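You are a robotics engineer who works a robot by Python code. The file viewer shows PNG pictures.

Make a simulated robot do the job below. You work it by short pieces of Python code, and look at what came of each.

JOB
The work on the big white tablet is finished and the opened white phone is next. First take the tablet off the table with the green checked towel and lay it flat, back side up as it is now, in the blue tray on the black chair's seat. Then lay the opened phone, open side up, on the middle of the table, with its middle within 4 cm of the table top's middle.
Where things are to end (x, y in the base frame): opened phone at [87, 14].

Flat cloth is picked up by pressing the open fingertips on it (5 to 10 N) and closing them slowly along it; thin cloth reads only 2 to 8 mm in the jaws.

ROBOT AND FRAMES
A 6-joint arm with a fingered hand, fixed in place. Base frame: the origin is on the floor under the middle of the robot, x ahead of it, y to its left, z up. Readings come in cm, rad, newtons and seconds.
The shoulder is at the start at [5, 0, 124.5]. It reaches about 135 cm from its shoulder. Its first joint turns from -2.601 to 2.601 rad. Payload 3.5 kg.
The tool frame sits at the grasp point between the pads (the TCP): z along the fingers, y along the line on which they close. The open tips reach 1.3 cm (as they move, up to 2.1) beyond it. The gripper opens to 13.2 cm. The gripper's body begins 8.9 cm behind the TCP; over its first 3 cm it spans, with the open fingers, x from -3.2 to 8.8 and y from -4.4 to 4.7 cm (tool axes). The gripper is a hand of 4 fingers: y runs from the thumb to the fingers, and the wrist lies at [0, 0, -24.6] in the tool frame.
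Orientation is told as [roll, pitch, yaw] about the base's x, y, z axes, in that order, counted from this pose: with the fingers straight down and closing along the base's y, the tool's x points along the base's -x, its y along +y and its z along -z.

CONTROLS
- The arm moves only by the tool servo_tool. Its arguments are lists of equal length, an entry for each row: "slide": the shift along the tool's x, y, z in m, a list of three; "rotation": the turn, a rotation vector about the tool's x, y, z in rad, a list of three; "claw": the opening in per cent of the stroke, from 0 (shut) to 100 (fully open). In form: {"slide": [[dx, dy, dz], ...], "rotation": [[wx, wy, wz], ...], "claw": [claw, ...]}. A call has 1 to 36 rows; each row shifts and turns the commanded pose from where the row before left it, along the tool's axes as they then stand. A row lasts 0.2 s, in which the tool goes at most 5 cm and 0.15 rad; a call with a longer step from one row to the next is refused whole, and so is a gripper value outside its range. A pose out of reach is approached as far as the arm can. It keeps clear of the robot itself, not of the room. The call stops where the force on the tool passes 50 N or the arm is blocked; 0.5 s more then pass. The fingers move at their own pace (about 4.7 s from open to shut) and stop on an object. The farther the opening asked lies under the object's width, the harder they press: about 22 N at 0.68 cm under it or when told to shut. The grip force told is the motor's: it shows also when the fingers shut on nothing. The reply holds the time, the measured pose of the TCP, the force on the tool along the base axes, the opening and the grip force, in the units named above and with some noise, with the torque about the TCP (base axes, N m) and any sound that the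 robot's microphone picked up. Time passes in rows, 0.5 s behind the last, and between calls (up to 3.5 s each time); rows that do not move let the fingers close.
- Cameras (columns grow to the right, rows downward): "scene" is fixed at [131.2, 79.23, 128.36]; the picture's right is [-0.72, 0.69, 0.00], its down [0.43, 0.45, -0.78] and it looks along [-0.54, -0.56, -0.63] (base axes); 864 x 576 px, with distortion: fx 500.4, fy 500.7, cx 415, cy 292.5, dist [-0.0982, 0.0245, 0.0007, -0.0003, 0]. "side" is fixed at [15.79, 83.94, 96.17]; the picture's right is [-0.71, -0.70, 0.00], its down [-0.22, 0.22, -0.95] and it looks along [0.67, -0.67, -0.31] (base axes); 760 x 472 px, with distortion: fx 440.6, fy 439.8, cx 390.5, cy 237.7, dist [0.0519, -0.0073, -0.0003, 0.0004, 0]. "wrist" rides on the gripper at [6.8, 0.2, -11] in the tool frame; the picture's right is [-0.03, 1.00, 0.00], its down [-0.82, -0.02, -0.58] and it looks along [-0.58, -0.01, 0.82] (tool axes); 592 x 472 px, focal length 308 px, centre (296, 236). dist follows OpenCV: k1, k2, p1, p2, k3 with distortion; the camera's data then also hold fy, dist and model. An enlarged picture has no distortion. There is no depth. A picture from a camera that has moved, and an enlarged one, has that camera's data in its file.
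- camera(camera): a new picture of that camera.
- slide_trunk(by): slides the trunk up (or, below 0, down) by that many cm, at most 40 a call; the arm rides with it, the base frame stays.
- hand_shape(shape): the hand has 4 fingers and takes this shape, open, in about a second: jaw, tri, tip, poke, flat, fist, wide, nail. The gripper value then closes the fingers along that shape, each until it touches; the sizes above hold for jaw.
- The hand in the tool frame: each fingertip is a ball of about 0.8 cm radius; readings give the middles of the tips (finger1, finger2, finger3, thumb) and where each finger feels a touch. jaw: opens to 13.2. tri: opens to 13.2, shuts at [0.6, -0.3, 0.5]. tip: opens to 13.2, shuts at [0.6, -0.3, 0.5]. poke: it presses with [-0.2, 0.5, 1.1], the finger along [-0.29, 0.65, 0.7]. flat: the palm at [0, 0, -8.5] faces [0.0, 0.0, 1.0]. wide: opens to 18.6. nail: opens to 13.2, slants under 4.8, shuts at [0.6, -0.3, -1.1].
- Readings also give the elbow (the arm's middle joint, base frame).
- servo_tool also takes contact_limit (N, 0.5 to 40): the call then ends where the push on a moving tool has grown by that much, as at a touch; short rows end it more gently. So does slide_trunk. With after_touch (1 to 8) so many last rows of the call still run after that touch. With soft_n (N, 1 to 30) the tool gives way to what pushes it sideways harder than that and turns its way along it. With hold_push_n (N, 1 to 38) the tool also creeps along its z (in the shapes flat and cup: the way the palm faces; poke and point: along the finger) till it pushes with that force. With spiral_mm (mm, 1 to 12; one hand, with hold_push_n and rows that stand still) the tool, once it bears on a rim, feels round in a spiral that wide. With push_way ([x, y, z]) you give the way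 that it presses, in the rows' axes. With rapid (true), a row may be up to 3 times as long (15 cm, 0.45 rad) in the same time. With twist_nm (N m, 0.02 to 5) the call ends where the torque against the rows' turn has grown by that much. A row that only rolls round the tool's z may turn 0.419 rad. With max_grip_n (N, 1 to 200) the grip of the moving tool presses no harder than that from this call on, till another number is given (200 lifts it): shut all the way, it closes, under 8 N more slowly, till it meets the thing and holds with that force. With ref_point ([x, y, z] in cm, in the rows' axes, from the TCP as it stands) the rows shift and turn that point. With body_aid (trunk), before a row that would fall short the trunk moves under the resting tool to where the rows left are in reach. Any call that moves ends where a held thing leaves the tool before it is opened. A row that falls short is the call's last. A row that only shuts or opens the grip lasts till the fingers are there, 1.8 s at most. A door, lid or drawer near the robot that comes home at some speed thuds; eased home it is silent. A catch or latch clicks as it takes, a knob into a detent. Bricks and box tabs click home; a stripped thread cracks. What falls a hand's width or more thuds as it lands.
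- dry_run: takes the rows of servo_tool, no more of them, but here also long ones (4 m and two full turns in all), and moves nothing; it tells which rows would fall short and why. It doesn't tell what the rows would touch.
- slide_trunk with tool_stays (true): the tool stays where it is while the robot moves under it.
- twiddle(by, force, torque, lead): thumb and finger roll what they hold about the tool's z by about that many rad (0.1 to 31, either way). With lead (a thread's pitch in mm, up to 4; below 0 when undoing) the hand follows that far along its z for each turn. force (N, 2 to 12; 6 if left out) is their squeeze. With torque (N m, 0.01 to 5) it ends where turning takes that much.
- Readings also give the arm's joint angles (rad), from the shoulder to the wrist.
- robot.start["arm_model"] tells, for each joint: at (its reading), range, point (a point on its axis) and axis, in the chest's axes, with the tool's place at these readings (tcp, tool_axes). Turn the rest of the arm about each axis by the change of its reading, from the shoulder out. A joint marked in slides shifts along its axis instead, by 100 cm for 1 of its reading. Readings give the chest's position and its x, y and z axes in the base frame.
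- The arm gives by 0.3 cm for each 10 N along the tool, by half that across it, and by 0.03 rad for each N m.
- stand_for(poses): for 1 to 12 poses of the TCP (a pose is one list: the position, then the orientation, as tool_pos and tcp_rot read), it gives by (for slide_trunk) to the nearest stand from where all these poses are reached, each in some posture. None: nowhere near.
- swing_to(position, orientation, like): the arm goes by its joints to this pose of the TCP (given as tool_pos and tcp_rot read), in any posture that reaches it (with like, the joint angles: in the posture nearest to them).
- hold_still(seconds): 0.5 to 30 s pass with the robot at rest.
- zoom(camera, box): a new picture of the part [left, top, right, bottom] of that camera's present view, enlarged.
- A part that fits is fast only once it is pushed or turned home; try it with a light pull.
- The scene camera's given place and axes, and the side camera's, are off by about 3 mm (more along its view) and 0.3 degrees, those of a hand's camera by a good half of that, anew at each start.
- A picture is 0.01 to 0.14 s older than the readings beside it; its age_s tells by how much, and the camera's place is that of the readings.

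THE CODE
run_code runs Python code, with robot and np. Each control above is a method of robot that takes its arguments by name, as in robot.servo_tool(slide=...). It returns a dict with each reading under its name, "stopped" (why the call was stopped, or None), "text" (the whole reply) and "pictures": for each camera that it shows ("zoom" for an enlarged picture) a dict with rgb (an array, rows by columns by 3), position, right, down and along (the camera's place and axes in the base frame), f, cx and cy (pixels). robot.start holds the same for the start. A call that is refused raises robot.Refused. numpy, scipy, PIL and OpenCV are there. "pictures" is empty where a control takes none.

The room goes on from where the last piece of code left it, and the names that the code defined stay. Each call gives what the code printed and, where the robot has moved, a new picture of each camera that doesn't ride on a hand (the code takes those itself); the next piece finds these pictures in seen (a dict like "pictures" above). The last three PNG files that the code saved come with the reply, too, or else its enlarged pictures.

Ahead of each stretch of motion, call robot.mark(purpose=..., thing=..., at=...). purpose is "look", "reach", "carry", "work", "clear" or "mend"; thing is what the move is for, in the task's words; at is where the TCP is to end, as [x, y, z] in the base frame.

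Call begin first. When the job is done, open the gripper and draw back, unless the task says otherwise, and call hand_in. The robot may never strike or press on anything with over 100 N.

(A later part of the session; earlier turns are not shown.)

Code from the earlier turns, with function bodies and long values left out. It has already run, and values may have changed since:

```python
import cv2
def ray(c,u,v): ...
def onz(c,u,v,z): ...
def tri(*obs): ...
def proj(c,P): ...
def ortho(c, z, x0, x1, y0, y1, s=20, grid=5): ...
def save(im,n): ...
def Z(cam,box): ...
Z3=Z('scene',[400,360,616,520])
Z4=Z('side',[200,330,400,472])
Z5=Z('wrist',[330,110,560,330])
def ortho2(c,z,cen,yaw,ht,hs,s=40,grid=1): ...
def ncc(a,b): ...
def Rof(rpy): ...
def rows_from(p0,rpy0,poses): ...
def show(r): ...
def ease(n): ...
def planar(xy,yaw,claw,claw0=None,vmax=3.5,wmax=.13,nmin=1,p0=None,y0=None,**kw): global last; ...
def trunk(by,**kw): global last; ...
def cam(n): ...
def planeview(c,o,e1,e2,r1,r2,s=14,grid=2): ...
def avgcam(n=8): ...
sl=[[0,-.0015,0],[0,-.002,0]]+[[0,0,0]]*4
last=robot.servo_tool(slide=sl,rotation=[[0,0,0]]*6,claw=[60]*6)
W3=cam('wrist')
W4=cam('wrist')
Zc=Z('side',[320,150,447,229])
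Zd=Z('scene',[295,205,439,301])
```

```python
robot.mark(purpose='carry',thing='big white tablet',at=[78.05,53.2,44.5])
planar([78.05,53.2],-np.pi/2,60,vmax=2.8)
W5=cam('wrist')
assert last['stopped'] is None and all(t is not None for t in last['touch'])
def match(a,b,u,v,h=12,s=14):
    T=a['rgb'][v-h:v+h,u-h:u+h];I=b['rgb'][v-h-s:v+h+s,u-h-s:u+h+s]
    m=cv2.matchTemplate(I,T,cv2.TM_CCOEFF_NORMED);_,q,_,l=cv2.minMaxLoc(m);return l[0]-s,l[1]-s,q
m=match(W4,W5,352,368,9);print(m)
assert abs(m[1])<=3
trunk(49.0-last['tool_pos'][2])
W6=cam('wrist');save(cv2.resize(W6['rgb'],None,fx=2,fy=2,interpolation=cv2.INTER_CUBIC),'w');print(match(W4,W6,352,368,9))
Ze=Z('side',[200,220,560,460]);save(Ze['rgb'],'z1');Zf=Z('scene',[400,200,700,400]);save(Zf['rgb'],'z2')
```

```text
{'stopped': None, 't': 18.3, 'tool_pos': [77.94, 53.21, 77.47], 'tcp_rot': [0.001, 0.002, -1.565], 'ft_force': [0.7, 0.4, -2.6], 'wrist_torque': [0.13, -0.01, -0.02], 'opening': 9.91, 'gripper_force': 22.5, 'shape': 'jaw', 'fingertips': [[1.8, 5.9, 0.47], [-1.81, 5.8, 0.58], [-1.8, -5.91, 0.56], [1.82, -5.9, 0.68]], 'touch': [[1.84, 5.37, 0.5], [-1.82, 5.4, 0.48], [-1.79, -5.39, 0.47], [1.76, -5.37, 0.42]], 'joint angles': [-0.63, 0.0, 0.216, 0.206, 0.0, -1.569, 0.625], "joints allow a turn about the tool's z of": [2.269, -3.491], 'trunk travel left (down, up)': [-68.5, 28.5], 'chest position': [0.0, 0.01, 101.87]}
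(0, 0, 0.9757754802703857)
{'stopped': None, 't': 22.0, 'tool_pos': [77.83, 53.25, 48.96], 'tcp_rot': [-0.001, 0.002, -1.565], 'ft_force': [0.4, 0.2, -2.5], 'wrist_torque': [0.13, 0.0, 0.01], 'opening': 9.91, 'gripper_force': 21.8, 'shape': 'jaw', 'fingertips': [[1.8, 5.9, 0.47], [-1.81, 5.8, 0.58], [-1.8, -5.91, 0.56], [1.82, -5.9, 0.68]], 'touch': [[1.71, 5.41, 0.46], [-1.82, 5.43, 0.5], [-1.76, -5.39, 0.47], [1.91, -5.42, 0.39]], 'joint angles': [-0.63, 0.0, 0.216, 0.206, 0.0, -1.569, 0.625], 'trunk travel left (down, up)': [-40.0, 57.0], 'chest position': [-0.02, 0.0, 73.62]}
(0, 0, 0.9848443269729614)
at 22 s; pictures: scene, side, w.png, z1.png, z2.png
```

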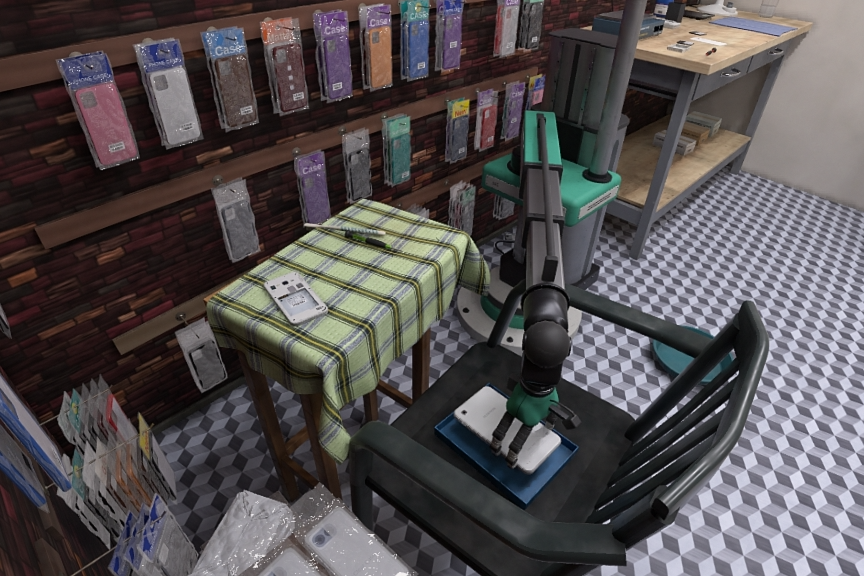

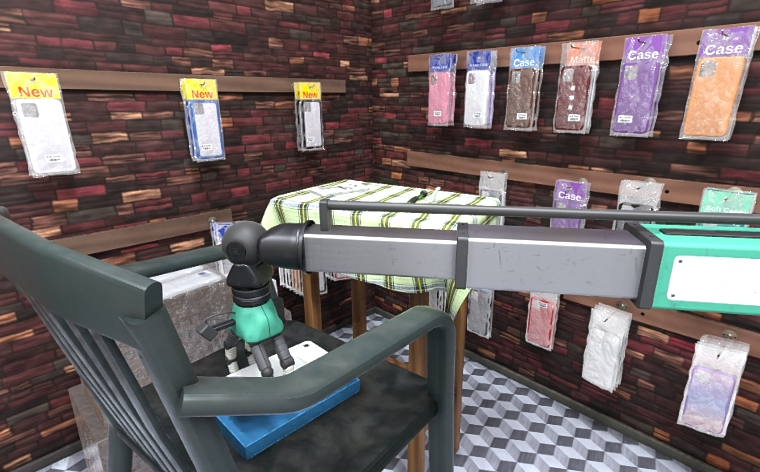

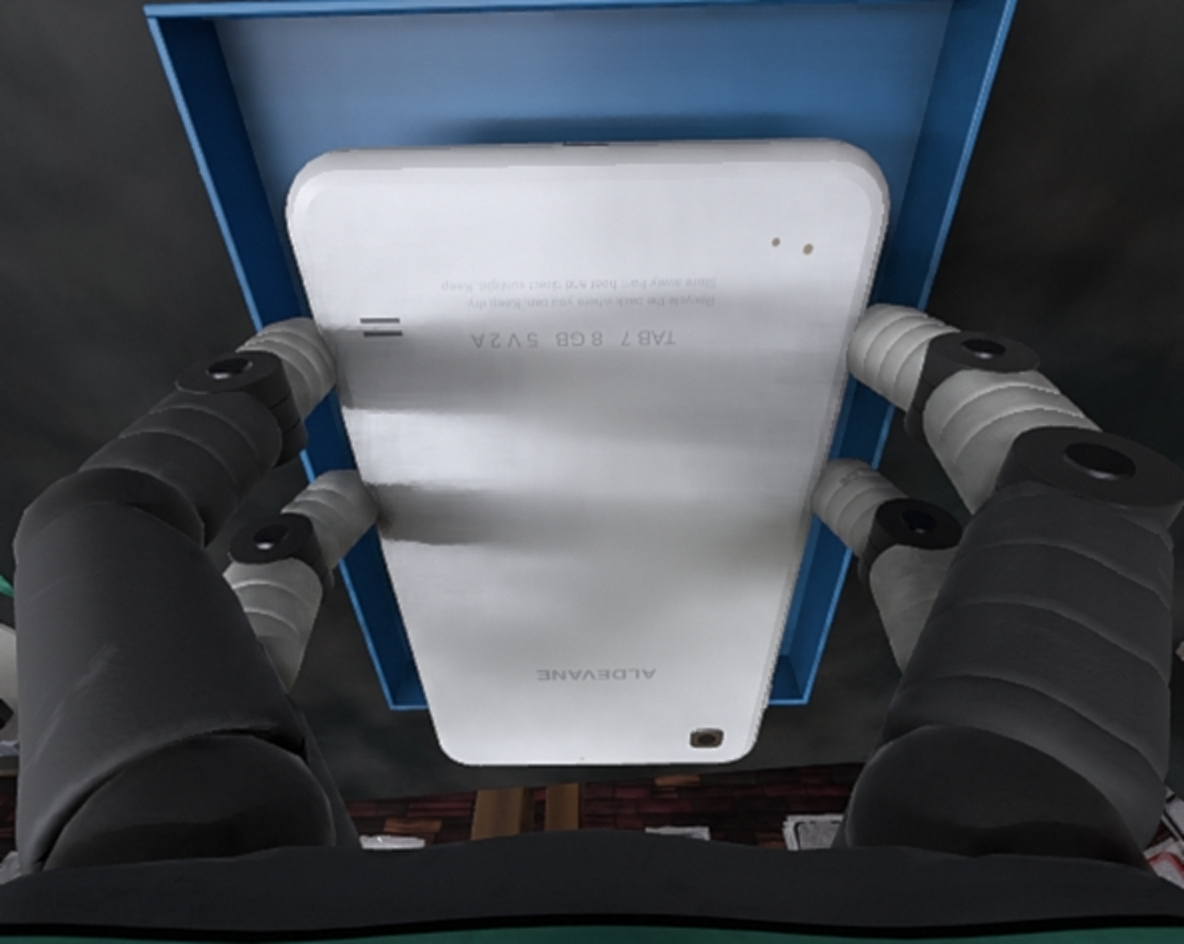

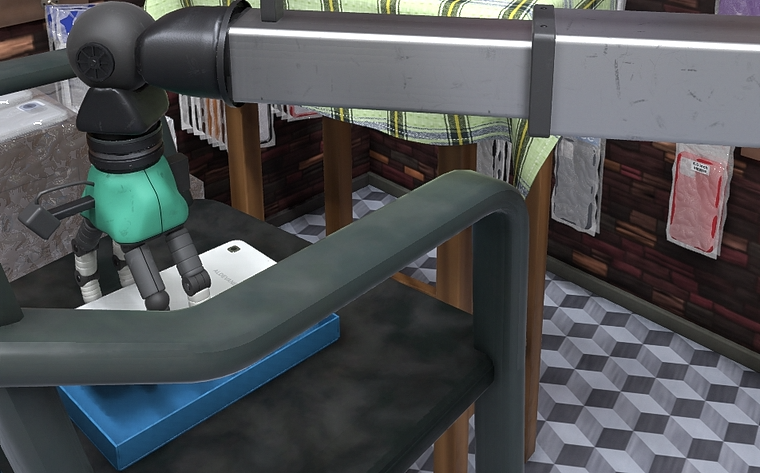

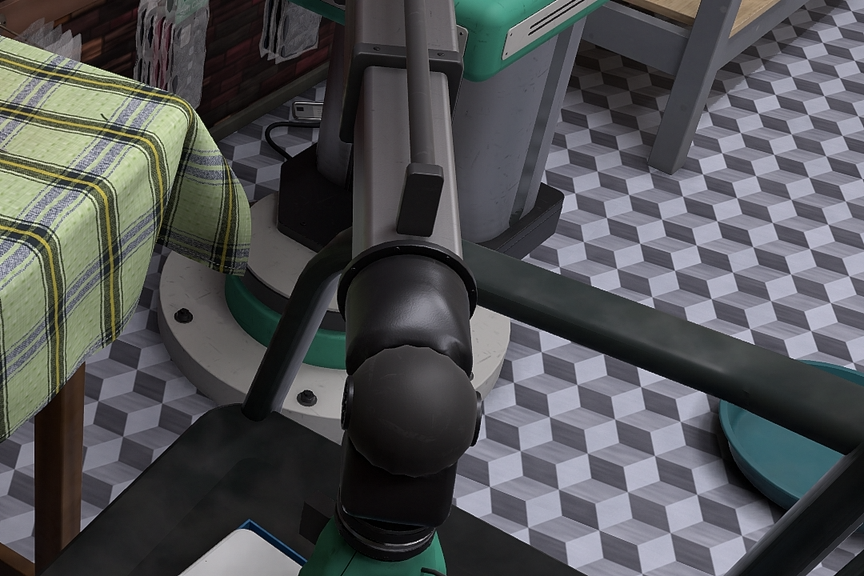

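```python
for uv in((144,6),(390,711),(808,705),(1018,0)): print(onz(W6,uv[0]/2,uv[1]/2,45.1))
print('rim',tri((W6,72,3),(Z3,673,308),(Z4,201,389)))
print('floor corner',tri((W6,106.5,11),(Z3,656,325)))
for z in(42.6,42.8,43,43.2):print(z,onz(W6,213/2,22/2,z),onz(W6,270/2,210/2,z),onz(W6,950/2,10/2,z),onz(Z3,354,106,z),onz(Z4,403,87,z))
print('tablet ends',onz(W6,300,382,48.4),onz(W6,293,71,48.3))
az=0.63;er=np.array([np.cos(az),np.sin(az),0]);en=np.array([-np.sin(az),np.cos(az),0]);o=np.array([5,0,0.])
save(np.vstack([planeview(Ze,o+3.3*en,er,[0,0,1],(50,76),(60,78),30,1),planeview(Ze,o+4.4*en,er,[0,0,1],(50,76),(60,78),30,1)]),'o1')
```

```text
[69.58382883 60.82265603 45.1       ]
[69.51292743 37.94662486 45.1       ]
[86.45560728 37.96635665 45.1       ]
[86.36377323 60.57301131 45.1       ]
rim (array([69.59, 60.82, 45.05]), [0.03, 0.09, 0.08])
floor corner (array([70.09, 60.54, 43.5 ]), [0.08, 0.08])
42.6 [69.57846323 60.61647245 42.6       ] [69.57731149 56.59232464 42.6       ] [86.2778745  60.49488546 42.6       ] [69.57906638 38.19102879 42.6       ] [86.58994141 37.90217926 42.6       ]
42.8 [69.67744289 60.61109214 42.8       ] [69.67630444 56.63335896 42.8       ] [86.18424273 60.49090754 42.8       ] [69.72277192 38.28673534 42.8       ] [86.32561458 38.07405837 42.8       ]
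43 [69.77642255 60.60571184 43.        ] [69.77529738 56.67439328 43.        ] [86.09061096 60.48692962 43.        ] [69.86647745 38.3824419  43.        ] [86.06128775 38.24593749 43.        ]
43.2 [69.87540222 60.60033153 43.2       ] [69.87429033 56.7154276  43.2       ] [85.99697919 60.48295171 43.2       ] [70.01018299 38.47814846 43.2       ] [85.79696092 38.4178166  43.2       ]
tablet ends [78.03775046 39.64010235 48.4       ] [78.04931972 58.72005883 48.3       ]
at 22 s; pictures: o1.png
```

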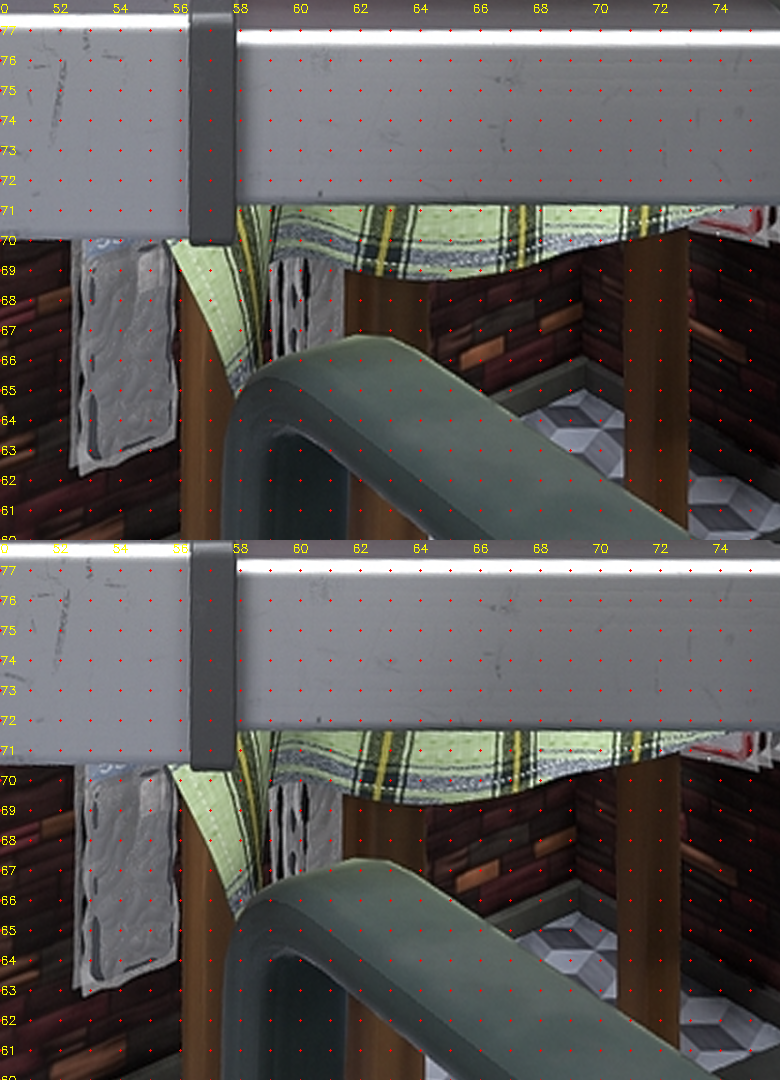

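```python
robot.mark(purpose='carry',thing='big white tablet',at=[77.9,53.2,44.4])
r=trunk(-5.0,contact_limit=4)
W7=cam('wrist');save(cv2.resize(W7['rgb'],None,fx=2,fy=2,interpolation=cv2.INTER_CUBIC),'w');print(match(W4,W7,352,368,9))
save(Z('side',[200,220,560,460])['rgb'],'z1');save(Z('scene',[400,360,616,520])['rgb'],'z2')
```

```text
{'stopped': 'the force on the tool changed by as much as was asked; the commanded pose is now the measured one', 't': 25.9, 'tool_pos': [77.99, 53.3, 44.13], 'tcp_rot': [-0.001, 0.0, -1.565], 'ft_force': [-0.3, 0.0, -3.7], 'wrist_torque': [0.08, 0.04, 0.0], 'opening': 9.91, 'gripper_force': 21.9, 'shape': 'jaw', 'fingertips': [[1.8, 5.9, 0.47], [-1.81, 5.8, 0.58], [-1.8, -5.91, 0.56], [1.82, -5.9, 0.68]], 'touch': [[1.81, 5.31, 0.38], [-1.74, 5.46, 0.55], [-1.71, -5.36, 0.51], [1.81, -5.4, 0.4]], 'joint angles': [-0.63, 0.0, 0.216, 0.206, -0.002, -1.571, 0.625], 'trunk travel left (down, up)': [-35.2, 61.8], 'chest position': [-0.08, 0.12, 68.73]}
(0, 1, 0.978894829750061)
at 26 s; pictures: scene, side, w.png, z1.png, z2.png
```

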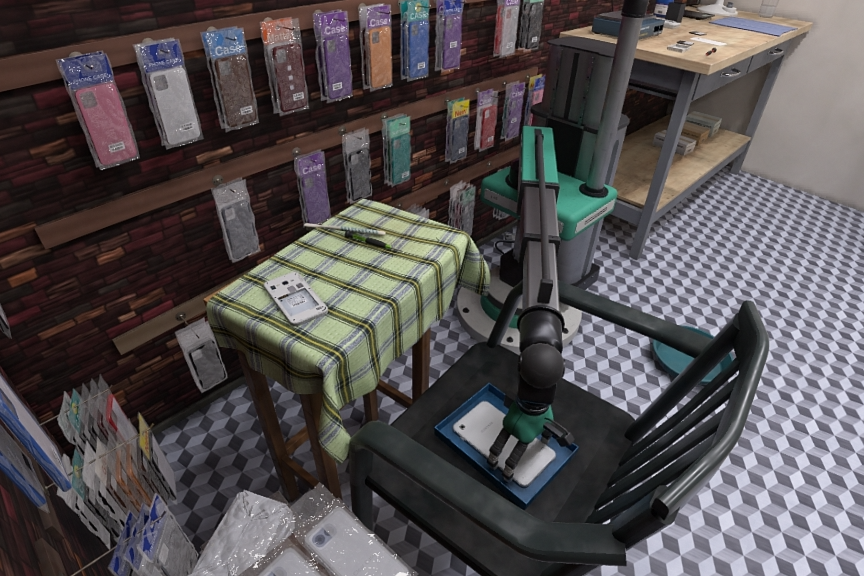

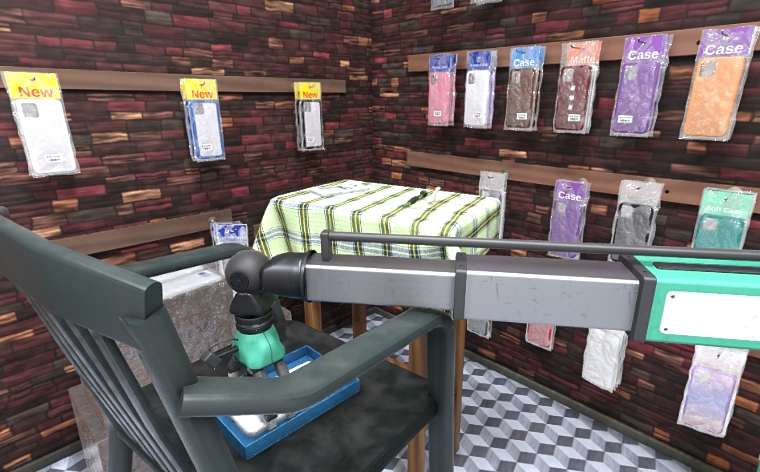

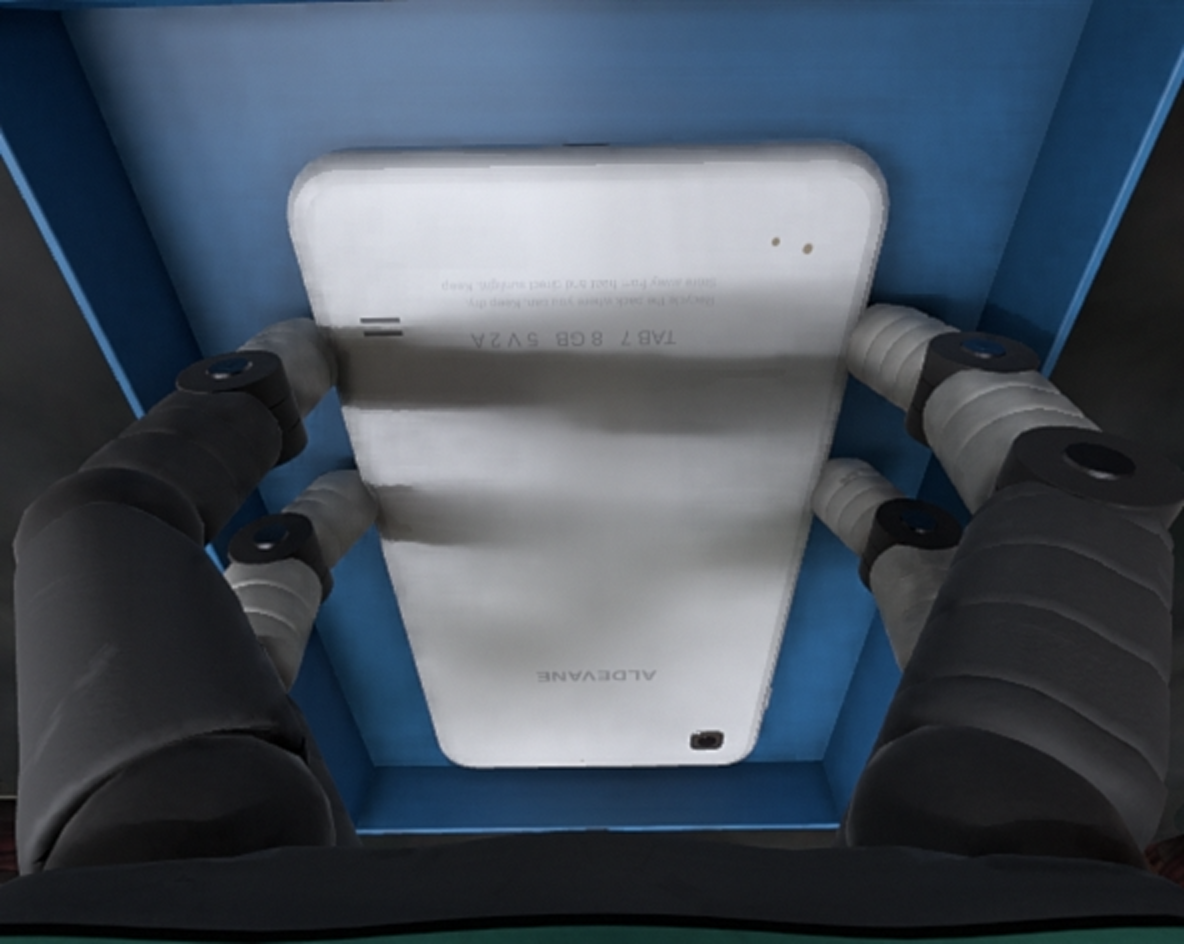

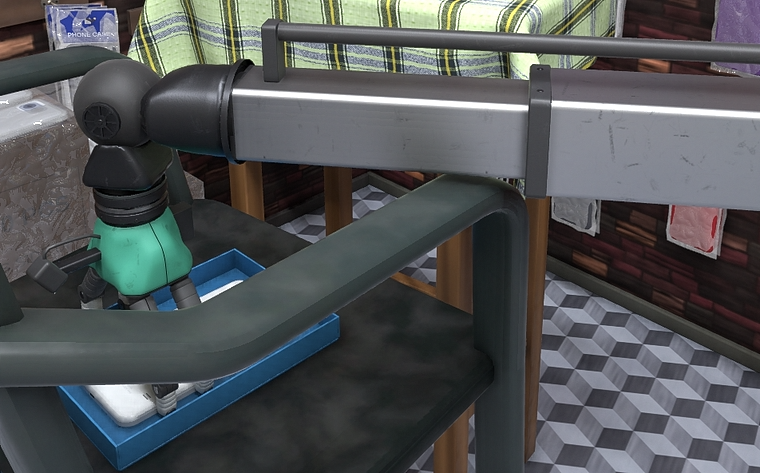

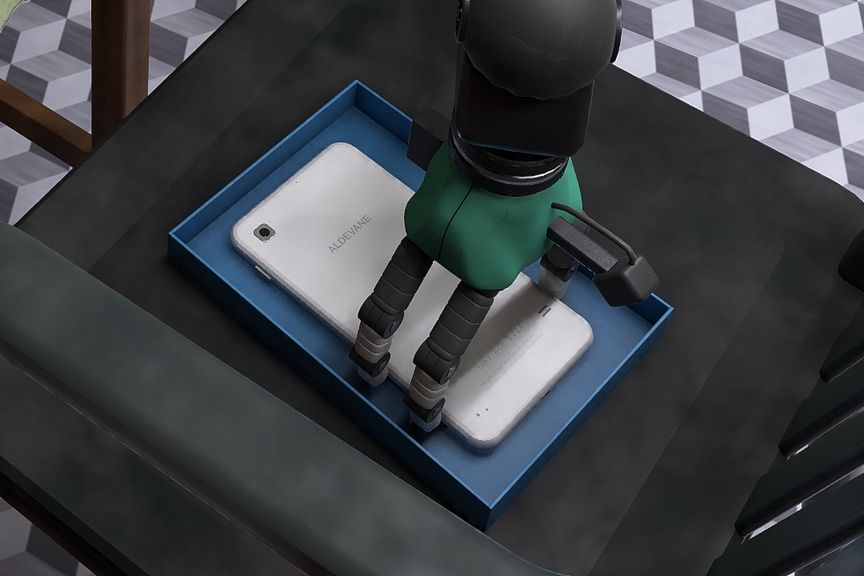

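```python
robot.mark(purpose='clear',thing='big white tablet',at=[78.0,53.3,79.0])
last=robot.servo_tool(slide=[[0,0,0]]*2,rotation=[[0,0,0]]*2,claw=[90]*2);show(last)
assert last['opening']>11.3
W8=cam('wrist');save(W8['rgb'],'w')
trunk(79.0-last['tool_pos'][2])
Zp=Z('scene',[225,250,369,346]);Zq=Z('side',[280,150,407,229])
pc=np.array([100.4,16.3]);py=np.radians(-9.5)
save(np.hstack([ortho2(Zp,74.1,pc,py,6,9,40),ortho2(Z5,74.1,pc,py,6,9,40),ortho2(Zq,74.1,pc,py,6,9,40)]),'o1')
save(Z('scene',[400,360,616,520])['rgb'],'z2')
```

```text
{'stopped': None, 't': 27.6, 'tool_pos': [77.98, 53.26, 44.0], 'tcp_rot': [0.001, -0.003, -1.566], 'ft_force': [0.3, -0.6, 0.0], 'mean force': [0.07, -0.03, -0.07], 'wrist_torque': [-0.03, 0.03, -0.01], 'opening': 11.87, 'gripper_force': 0.0, 'shape': 'jaw', 'fingertips': [[1.8, 6.74, 0.45], [-1.82, 6.74, 0.56], [-1.74, -6.82, 0.5], [1.82, -6.73, 0.48]], 'joint angles': [-0.63, 0.0, 0.218, 0.206, -0.003, -1.573, 0.625], "joints allow a turn about the tool's z of": [2.269, -3.491], 'trunk travel left (down, up)': [-35.2, 61.8], 'chest position': [0.02, 0.0, 68.58]}
{'stopped': None, 't': 31.8, 'tool_pos': [78.04, 53.18, 79.11], 'tcp_rot': [0.002, -0.003, -1.566], 'ft_force': [0.0, -0.9, 0.1], 'wrist_torque': [0.01, -0.03, -0.01], 'opening': 11.87, 'gripper_force': 0.1, 'shape': 'jaw', 'fingertips': [[1.8, 6.74, 0.45], [-1.82, 6.74, 0.56], [-1.75, -6.73, 0.67], [1.82, -6.73, 0.48]], 'joint angles': [-0.63, 0.0, 0.216, 0.206, -0.003, -1.573, 0.625], 'trunk travel left (down, up)': [-70.2, 26.8], 'chest position': [-0.0, -0.02, 103.61]}
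at 32 s; pictures: scene, side, w.png, o1.png, z2.png
```

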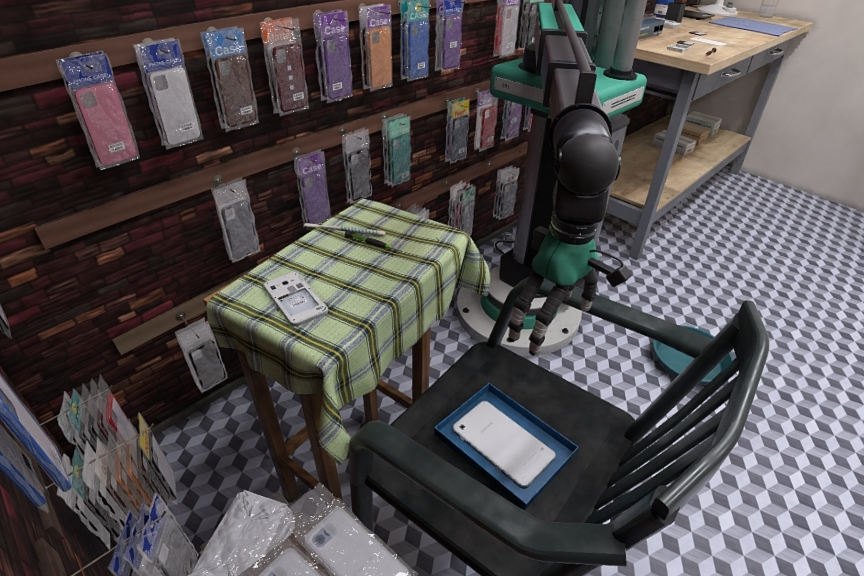

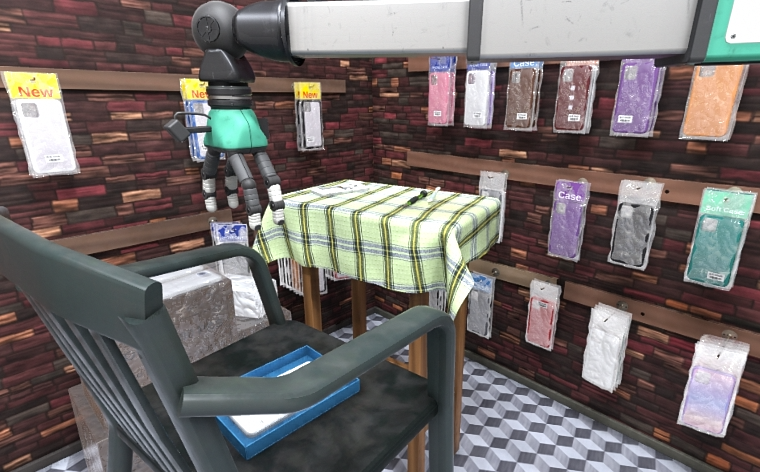

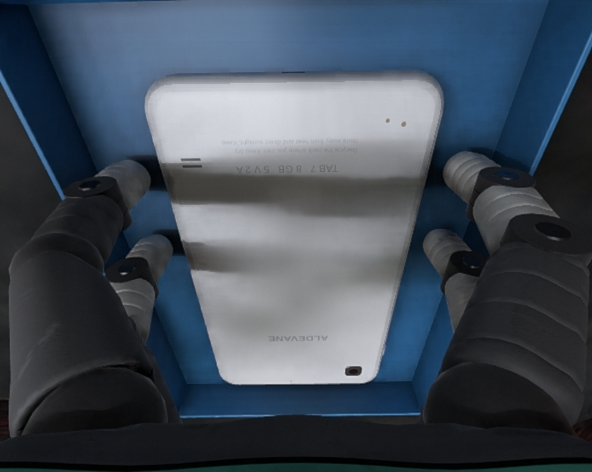

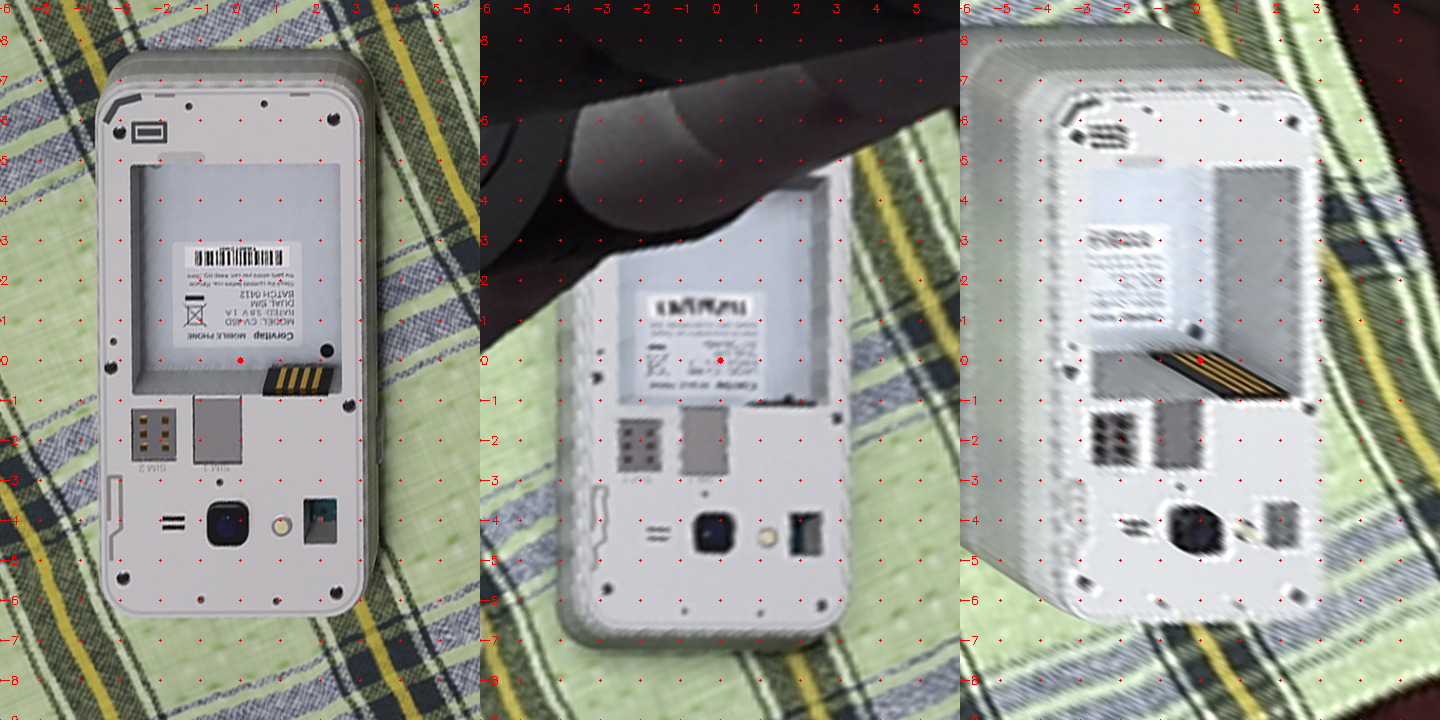

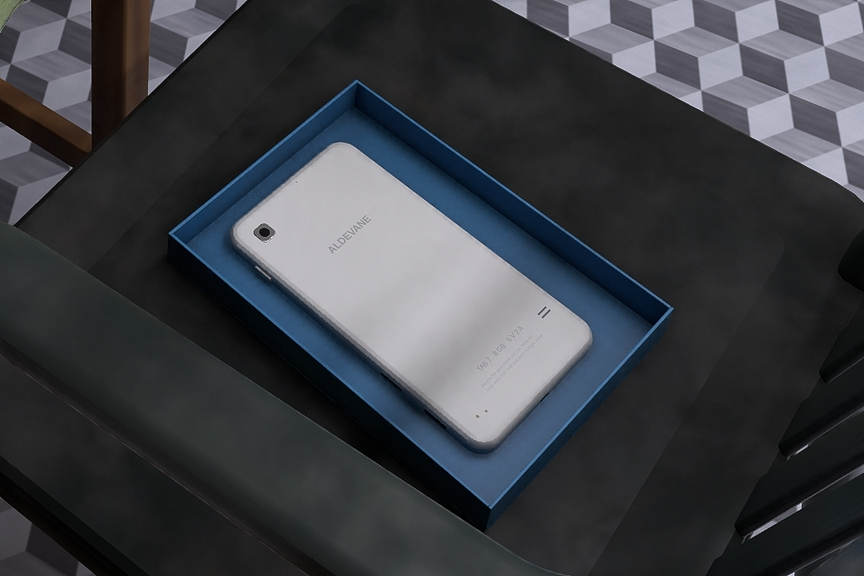

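```python
save(cv2.resize(Zp['rgb'][90:480,200:660],None,fx=2.6,fy=2.6,interpolation=cv2.INTER_CUBIC),'z1')
save(cv2.resize(Zq['rgb'][160:300,150:580],None,fx=3,fy=3,interpolation=cv2.INTER_CUBIC),'z2')
save(ortho(Z('scene',[190,180,500,400]),73.15,60,115,-8,36,18),'o1')
```

```text
at 32 s; pictures: z1.png, z2.png, o1.png
```

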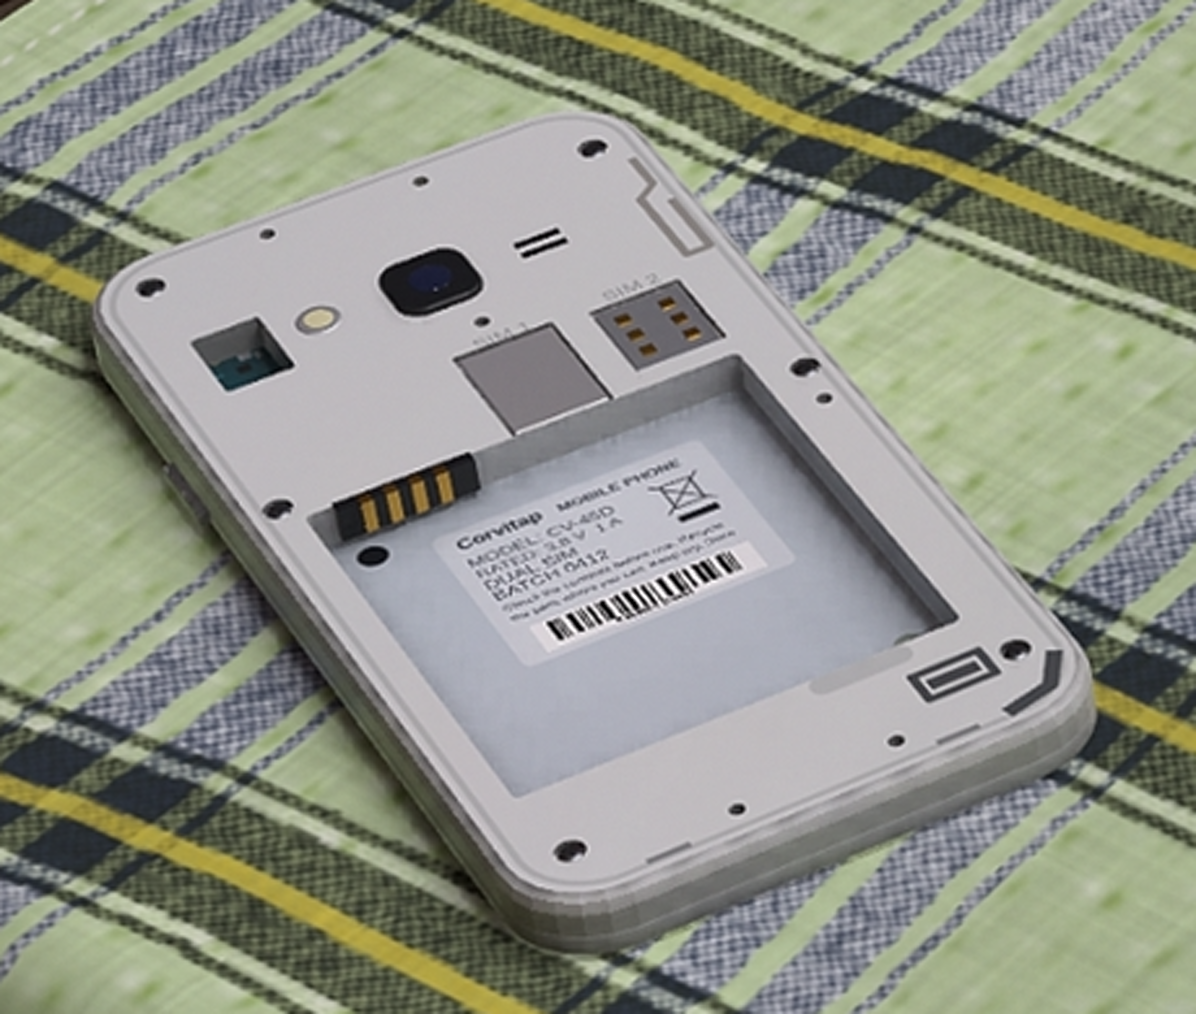

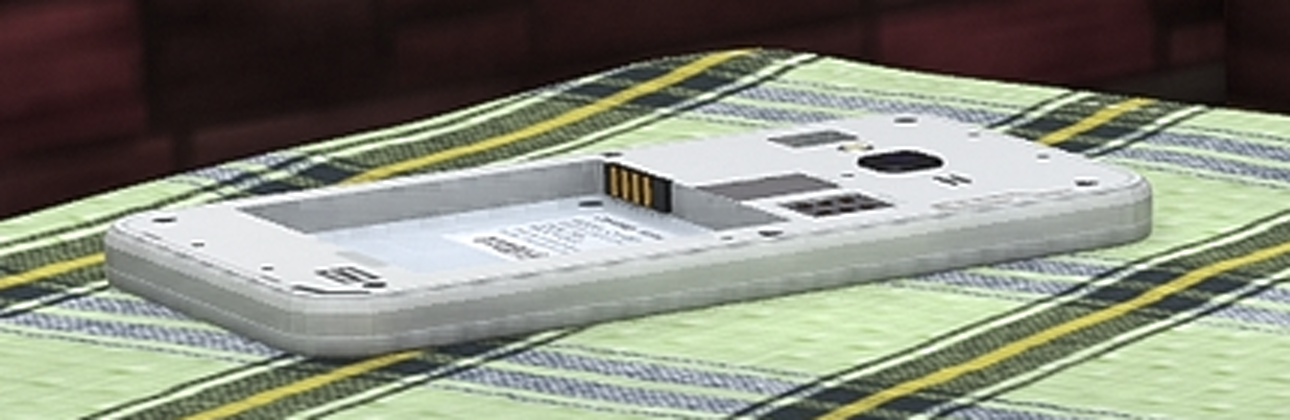

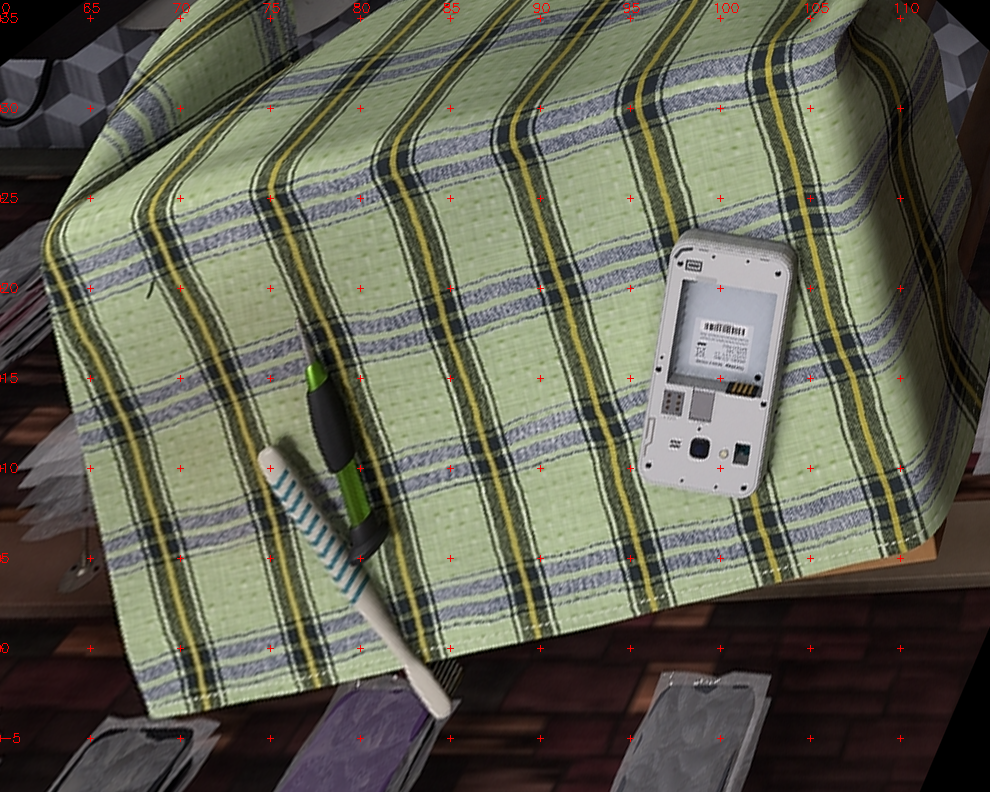

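```python
pc=np.array([100.2,16.33]);py=np.radians(-9.0)
pt=np.array([np.cos(py),np.sin(py),0]);ps=np.array([-np.sin(py),np.cos(py),0])
gp=np.r_[pc,0]+0.9*ps
robot.mark(purpose='reach',thing='opened white phone',at=[float(gp[0]),float(gp[1]),74.35])
planar(gp,py-np.pi/2,61,claw0=90,vmax=4)
W9=cam('wrist')
im=ortho2(W9,74.05,pc,py,8,9,45)
R=Rof(last['tcp_rot'])
for f in last['fingertips']:
    p=np.array(last['tool_pos'])+R@np.array(f);d=p-np.r_[pc,0];print(d@pt,d@ps,p[2])
    cv2.circle(im,(int((d@pt+8)*45),int((9-d@ps)*45)),36,(0,0,255),1)
save(im,'o2');save(W9['rgb'],'w')
```

```text
{'stopped': None, 't': 33.7, 'tool_pos': [85.42, 40.87, 79.04], 'tcp_rot': [0.002, -0.002, -1.618], 'ft_force': [-0.5, 1.5, 0.3], 'wrist_torque': [0.0, -0.03, 0.02], 'opening': 10.42, 'gripper_force': 0.0, 'shape': 'jaw', 'fingertips': [[1.81, 5.95, 0.49], [-1.81, 6.12, 0.52], [-1.76, -6.04, 0.5], [1.79, -6.12, 0.51]], 'joint angles': [-0.469, 0.0, 0.216, 0.206, -0.002, -1.573, 0.515], 'out of reach, approached as far as the arm can': "row 5 (row 5: the arm can't take that pose from this posture; short by 1.0 cm and 0.0 rad)", "joints allow a turn about the tool's z of": [2.443, -3.491], 'trunk travel left (down, up)': [-70.2, 26.8], 'chest position': [0.01, -0.01, 103.61]}
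-12.720223744193989 24.376455087050598 78.55828193067742
-12.154232749804375 20.796880874522866 78.53586204494393
-24.246401767681537 19.513164041822385 78.53144202986398
-24.715171581617085 23.032959057942175 78.51418207502392
at 34 s; pictures: scene, side, o2.png, w.png
```

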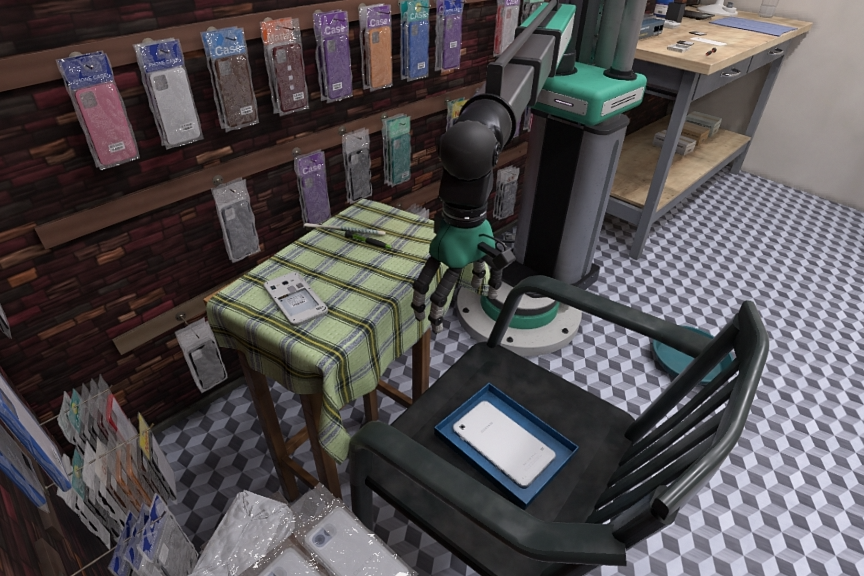

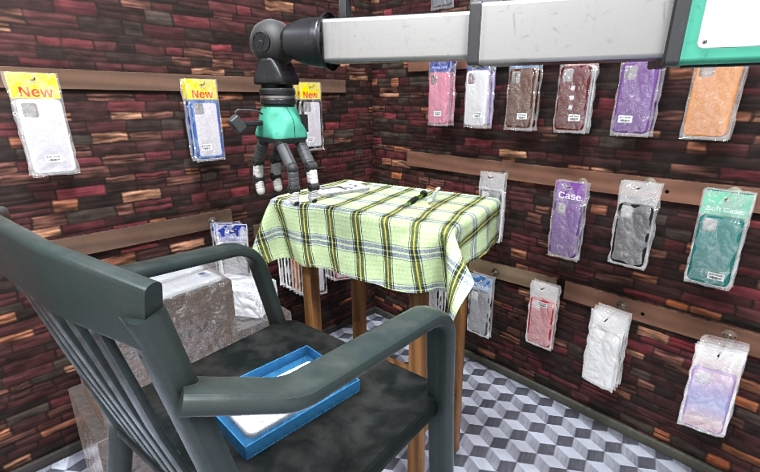

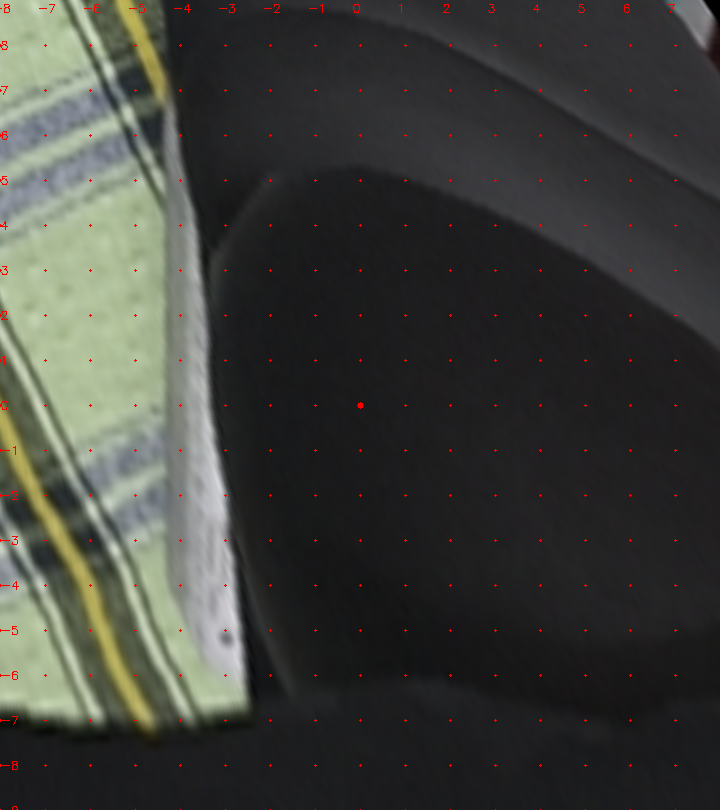

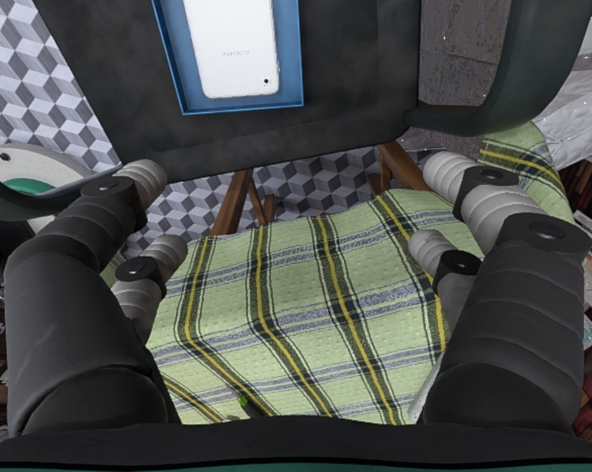

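```python
print(last['text'])
for s in ([0,0,0],[-.2,0,0],[0,.15,0],[-1,0,0],[1,0,0],[0,1,0],[0,-1,0]):
    print(s,robot.dry_run(slide=[s],rotation=[[0,0,0]],claw=[78])['text'])
rows=rows_from(last['tool_pos'],[0,0,last['tcp_rot'][2]],[([gp[0],gp[1],last['tool_pos'][2]],[0,0,py-np.pi/2],61)])
print(robot.dry_run(**rows))
```

```text
t: 33.7
tool_pos: [85.42, 40.87, 79.04]
tcp_rot: [0.002, -0.002, -1.618]
ft_force: [-0.5, 1.5, 0.3]
wrist_torque: [0.0, -0.03, 0.02]
opening: 10.42
gripper_force: 0.0
shape: jaw
fingertips: [[1.81, 5.95, 0.49], [-1.81, 6.12, 0.52], [-1.76, -6.04, 0.5], [1.79, -6.12, 0.51]]
joint angles: [-0.469, 0.0, 0.216, 0.206, -0.002, -1.573, 0.515]
elbow: [76.58, 36.56, 103.65]
out of reach, approached as far as the arm can: row 5 (row 5: the arm can't take that pose from this posture; short by 1.0 cm and 0.0 rad)
joints allow a turn about the tool's z of: [2.443, -3.491]
trunk travel left (down, up): [-70.2, 26.8]
chest position: [0.01, -0.01, 103.61]
chest axes: [[1.0, 0.0, 0.0], [0.0, 1.0, 0.0], [0.0, 0.0, 1.0]]
[0, 0, 0] every row is in reach
fingertips at the last pose, as now bent (base frame): [[91.7, 42.5, 78.4], [91.6, 38.9, 78.4], [79.5, 39.5, 78.4], [79.6, 43.1, 78.4]]
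[-0.2, 0, 0] every row is in reach
fingertips at the last pose, as now bent (base frame): [[90.7, 22.5, 78.4], [90.6, 18.9, 78.4], [78.6, 19.5, 78.4], [78.6, 23.1, 78.4]]
[0, 0.15, 0] every row is in reach
fingertips at the last pose, as now bent (base frame): [[106.7, 41.8, 78.4], [106.6, 38.2, 78.4], [94.5, 38.8, 78.4], [94.6, 42.4, 78.4]]
[-1, 0, 0] would fall short: row 1 (row 1: the arm can't take that pose from this posture; short by 21.0 cm and 0.0 rad; another posture of the arm reaches the last pose; with body_aid the robot looks for a place from which the rows are in reach)
fingertips at the last pose, as now bent (base frame): [[86.8, -57.4, 78.5], [86.7, -61.0, 78.5], [74.6, -60.4, 78.5], [74.7, -56.8, 78.5]]
[1, 0, 0] would fall short: row 1 (row 1: the arm is stretched; short by 76.0 cm and 0.0 rad; no clear posture reaches the last pose from here; with body_aid the robot looks for a place from which the rows are in reach)
fingertips at the last pose, as now bent (base frame): [[96.6, 142.4, 78.2], [96.6, 138.8, 78.3], [84.5, 139.4, 78.2], [84.6, 143.0, 78.2]]
[0, 1, 0] would fall short: row 1 (row 1: joint 2, 3 at its end (1 is at the shoulder); short by 77.1 cm and 0.0 rad; no clear posture reaches the last pose from here; with body_aid the robot looks for a place from which the rows are in reach)
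fingertips at the last pose, as now bent (base frame): [[191.6, 37.6, 78.5], [191.5, 34.0, 78.5], [179.4, 34.6, 78.5], [179.5, 38.2, 78.5]]
[0, -1, 0] would fall short: row 1 (row 1: the arm can't take that pose from this posture; short by 76.0 cm and 0.0 rad; no clear posture reaches the last pose from here; with body_aid the robot looks for a place from which the rows are in reach)
fingertips at the last pose, as now bent (base frame): [[-8.2, 47.5, 78.3], [-8.3, 43.9, 78.3], [-20.3, 44.5, 78.3], [-20.3, 48.1, 78.3]]
{'stopped': None, 'text': 'every row is in reach\nfingertips at the last pose, as now bent (base frame): [[106.7, 18.2, 78.4], [106.2, 14.6, 78.4], [94.3, 16.5, 78.4], [94.8, 20.1, 78.4]]', 'every row is in reach': '', 'fingertips at the last pose, as now bent (base frame)': [[106.7, 18.2, 78.4], [106.2, 14.6, 78.4], [94.3, 16.5, 78.4], [94.8, 20.1, 78.4]], 'pictures': {}}
at 34 s; pictures: scene, side
```

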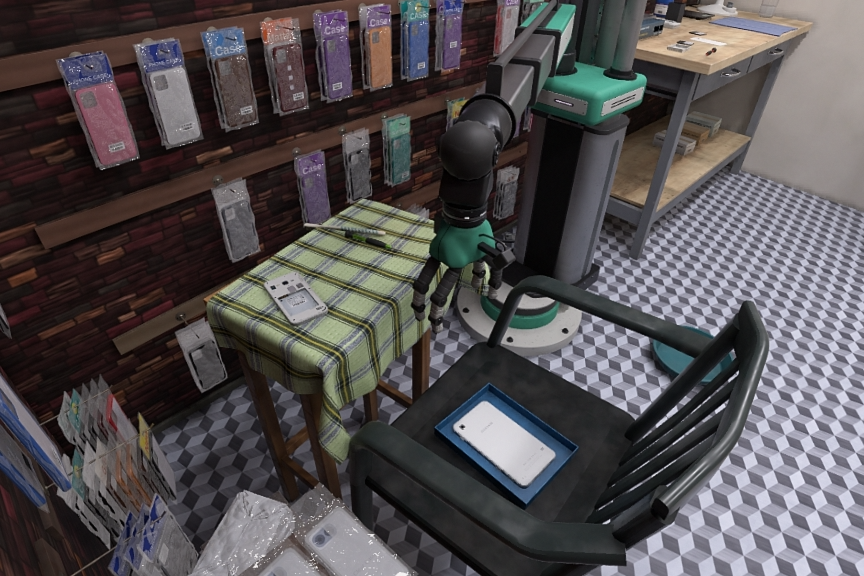

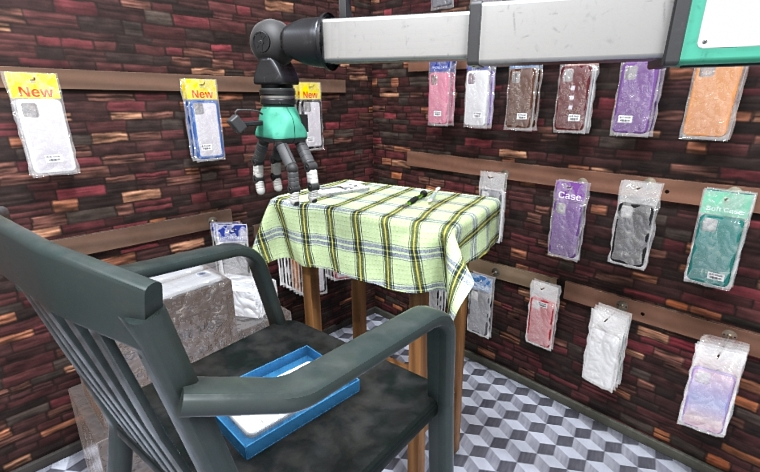

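```python
def cmdpose():
    k='fingertips at the last pose, as now bent (base frame)'
    f=lambda s:np.array(robot.dry_run(slide=[s],rotation=[[0,0,0]],claw=[60])[k]).mean(0)
    a,b=f([1,0,0]),f([-1,0,0]);x=(a-b)/200;yaw=np.arctan2(-x[1],-x[0])
    p=(a+b)/2-Rof([0,0,yaw])@np.array(last['fingertips']).mean(0)
    return p,yaw
p0,y0=cmdpose();print(p0,y0)
robot.mark(purpose='reach',thing='opened white phone',at=[float(gp[0]),float(gp[1]),74.35])
planar(gp,py-np.pi/2,61,claw0=78,vmax=2.6,p0=p0,y0=y0)
def phoneview():
    W=cam('wrist')
    im=ortho2(W,74.05,pc,py,8,9,45)
    R=Rof(last['tcp_rot'])
    for f in last['fingertips']:
        p=np.array(last['tool_pos'])+R@np.array(f);d=p-np.r_[pc,0];print(d@pt,d@ps,p[2])
        cv2.circle(im,(int((d@pt+8)*45),int((9-d@ps)*45)),36,(0,0,255),1)
    save(im,'o2');save(W['rgb'],'w');return W
W9=phoneview()
```

```text
[85.65960234 40.99139845 78.8675    ] -1.6201805658725945
{'stopped': None, 't': 35.0, 'tool_pos': [89.15, 35.3, 78.89], 'tcp_rot': [-0.004, -0.001, -1.646], 'ft_force': [0.3, 0.4, -0.4], 'wrist_torque': [0.02, 0.02, 0.02], 'opening': 9.48, 'gripper_force': 0.1, 'shape': 'jaw', 'fingertips': [[1.79, 5.55, 0.63], [-1.82, 5.56, 0.68], [-1.79, -5.63, 0.48], [1.75, -5.64, 0.51]], 'joint angles': [-0.396, 0.0, 0.222, 0.211, 0.002, -1.573, 0.471], 'out of reach, approached as far as the arm can': "row 4 (row 4: the arm can't take that pose from this posture; short by 0.9 cm and 0.0 rad)", "joints allow a turn about the tool's z of": [2.443, -3.491], 'trunk travel left (down, up)': [-70.2, 26.8], 'chest position': [0.02, -0.02, 103.61]}
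-8.499006933559965 19.24489395746444 78.23601542558899
-8.193993809758643 15.647740737370794 78.18958585011326
-19.348094722680397 14.76278822287711 78.43431400838135
-19.64769531796751 18.290070073030225 78.40081426384424
at 35 s; pictures: scene, side, o2.png, w.png
```

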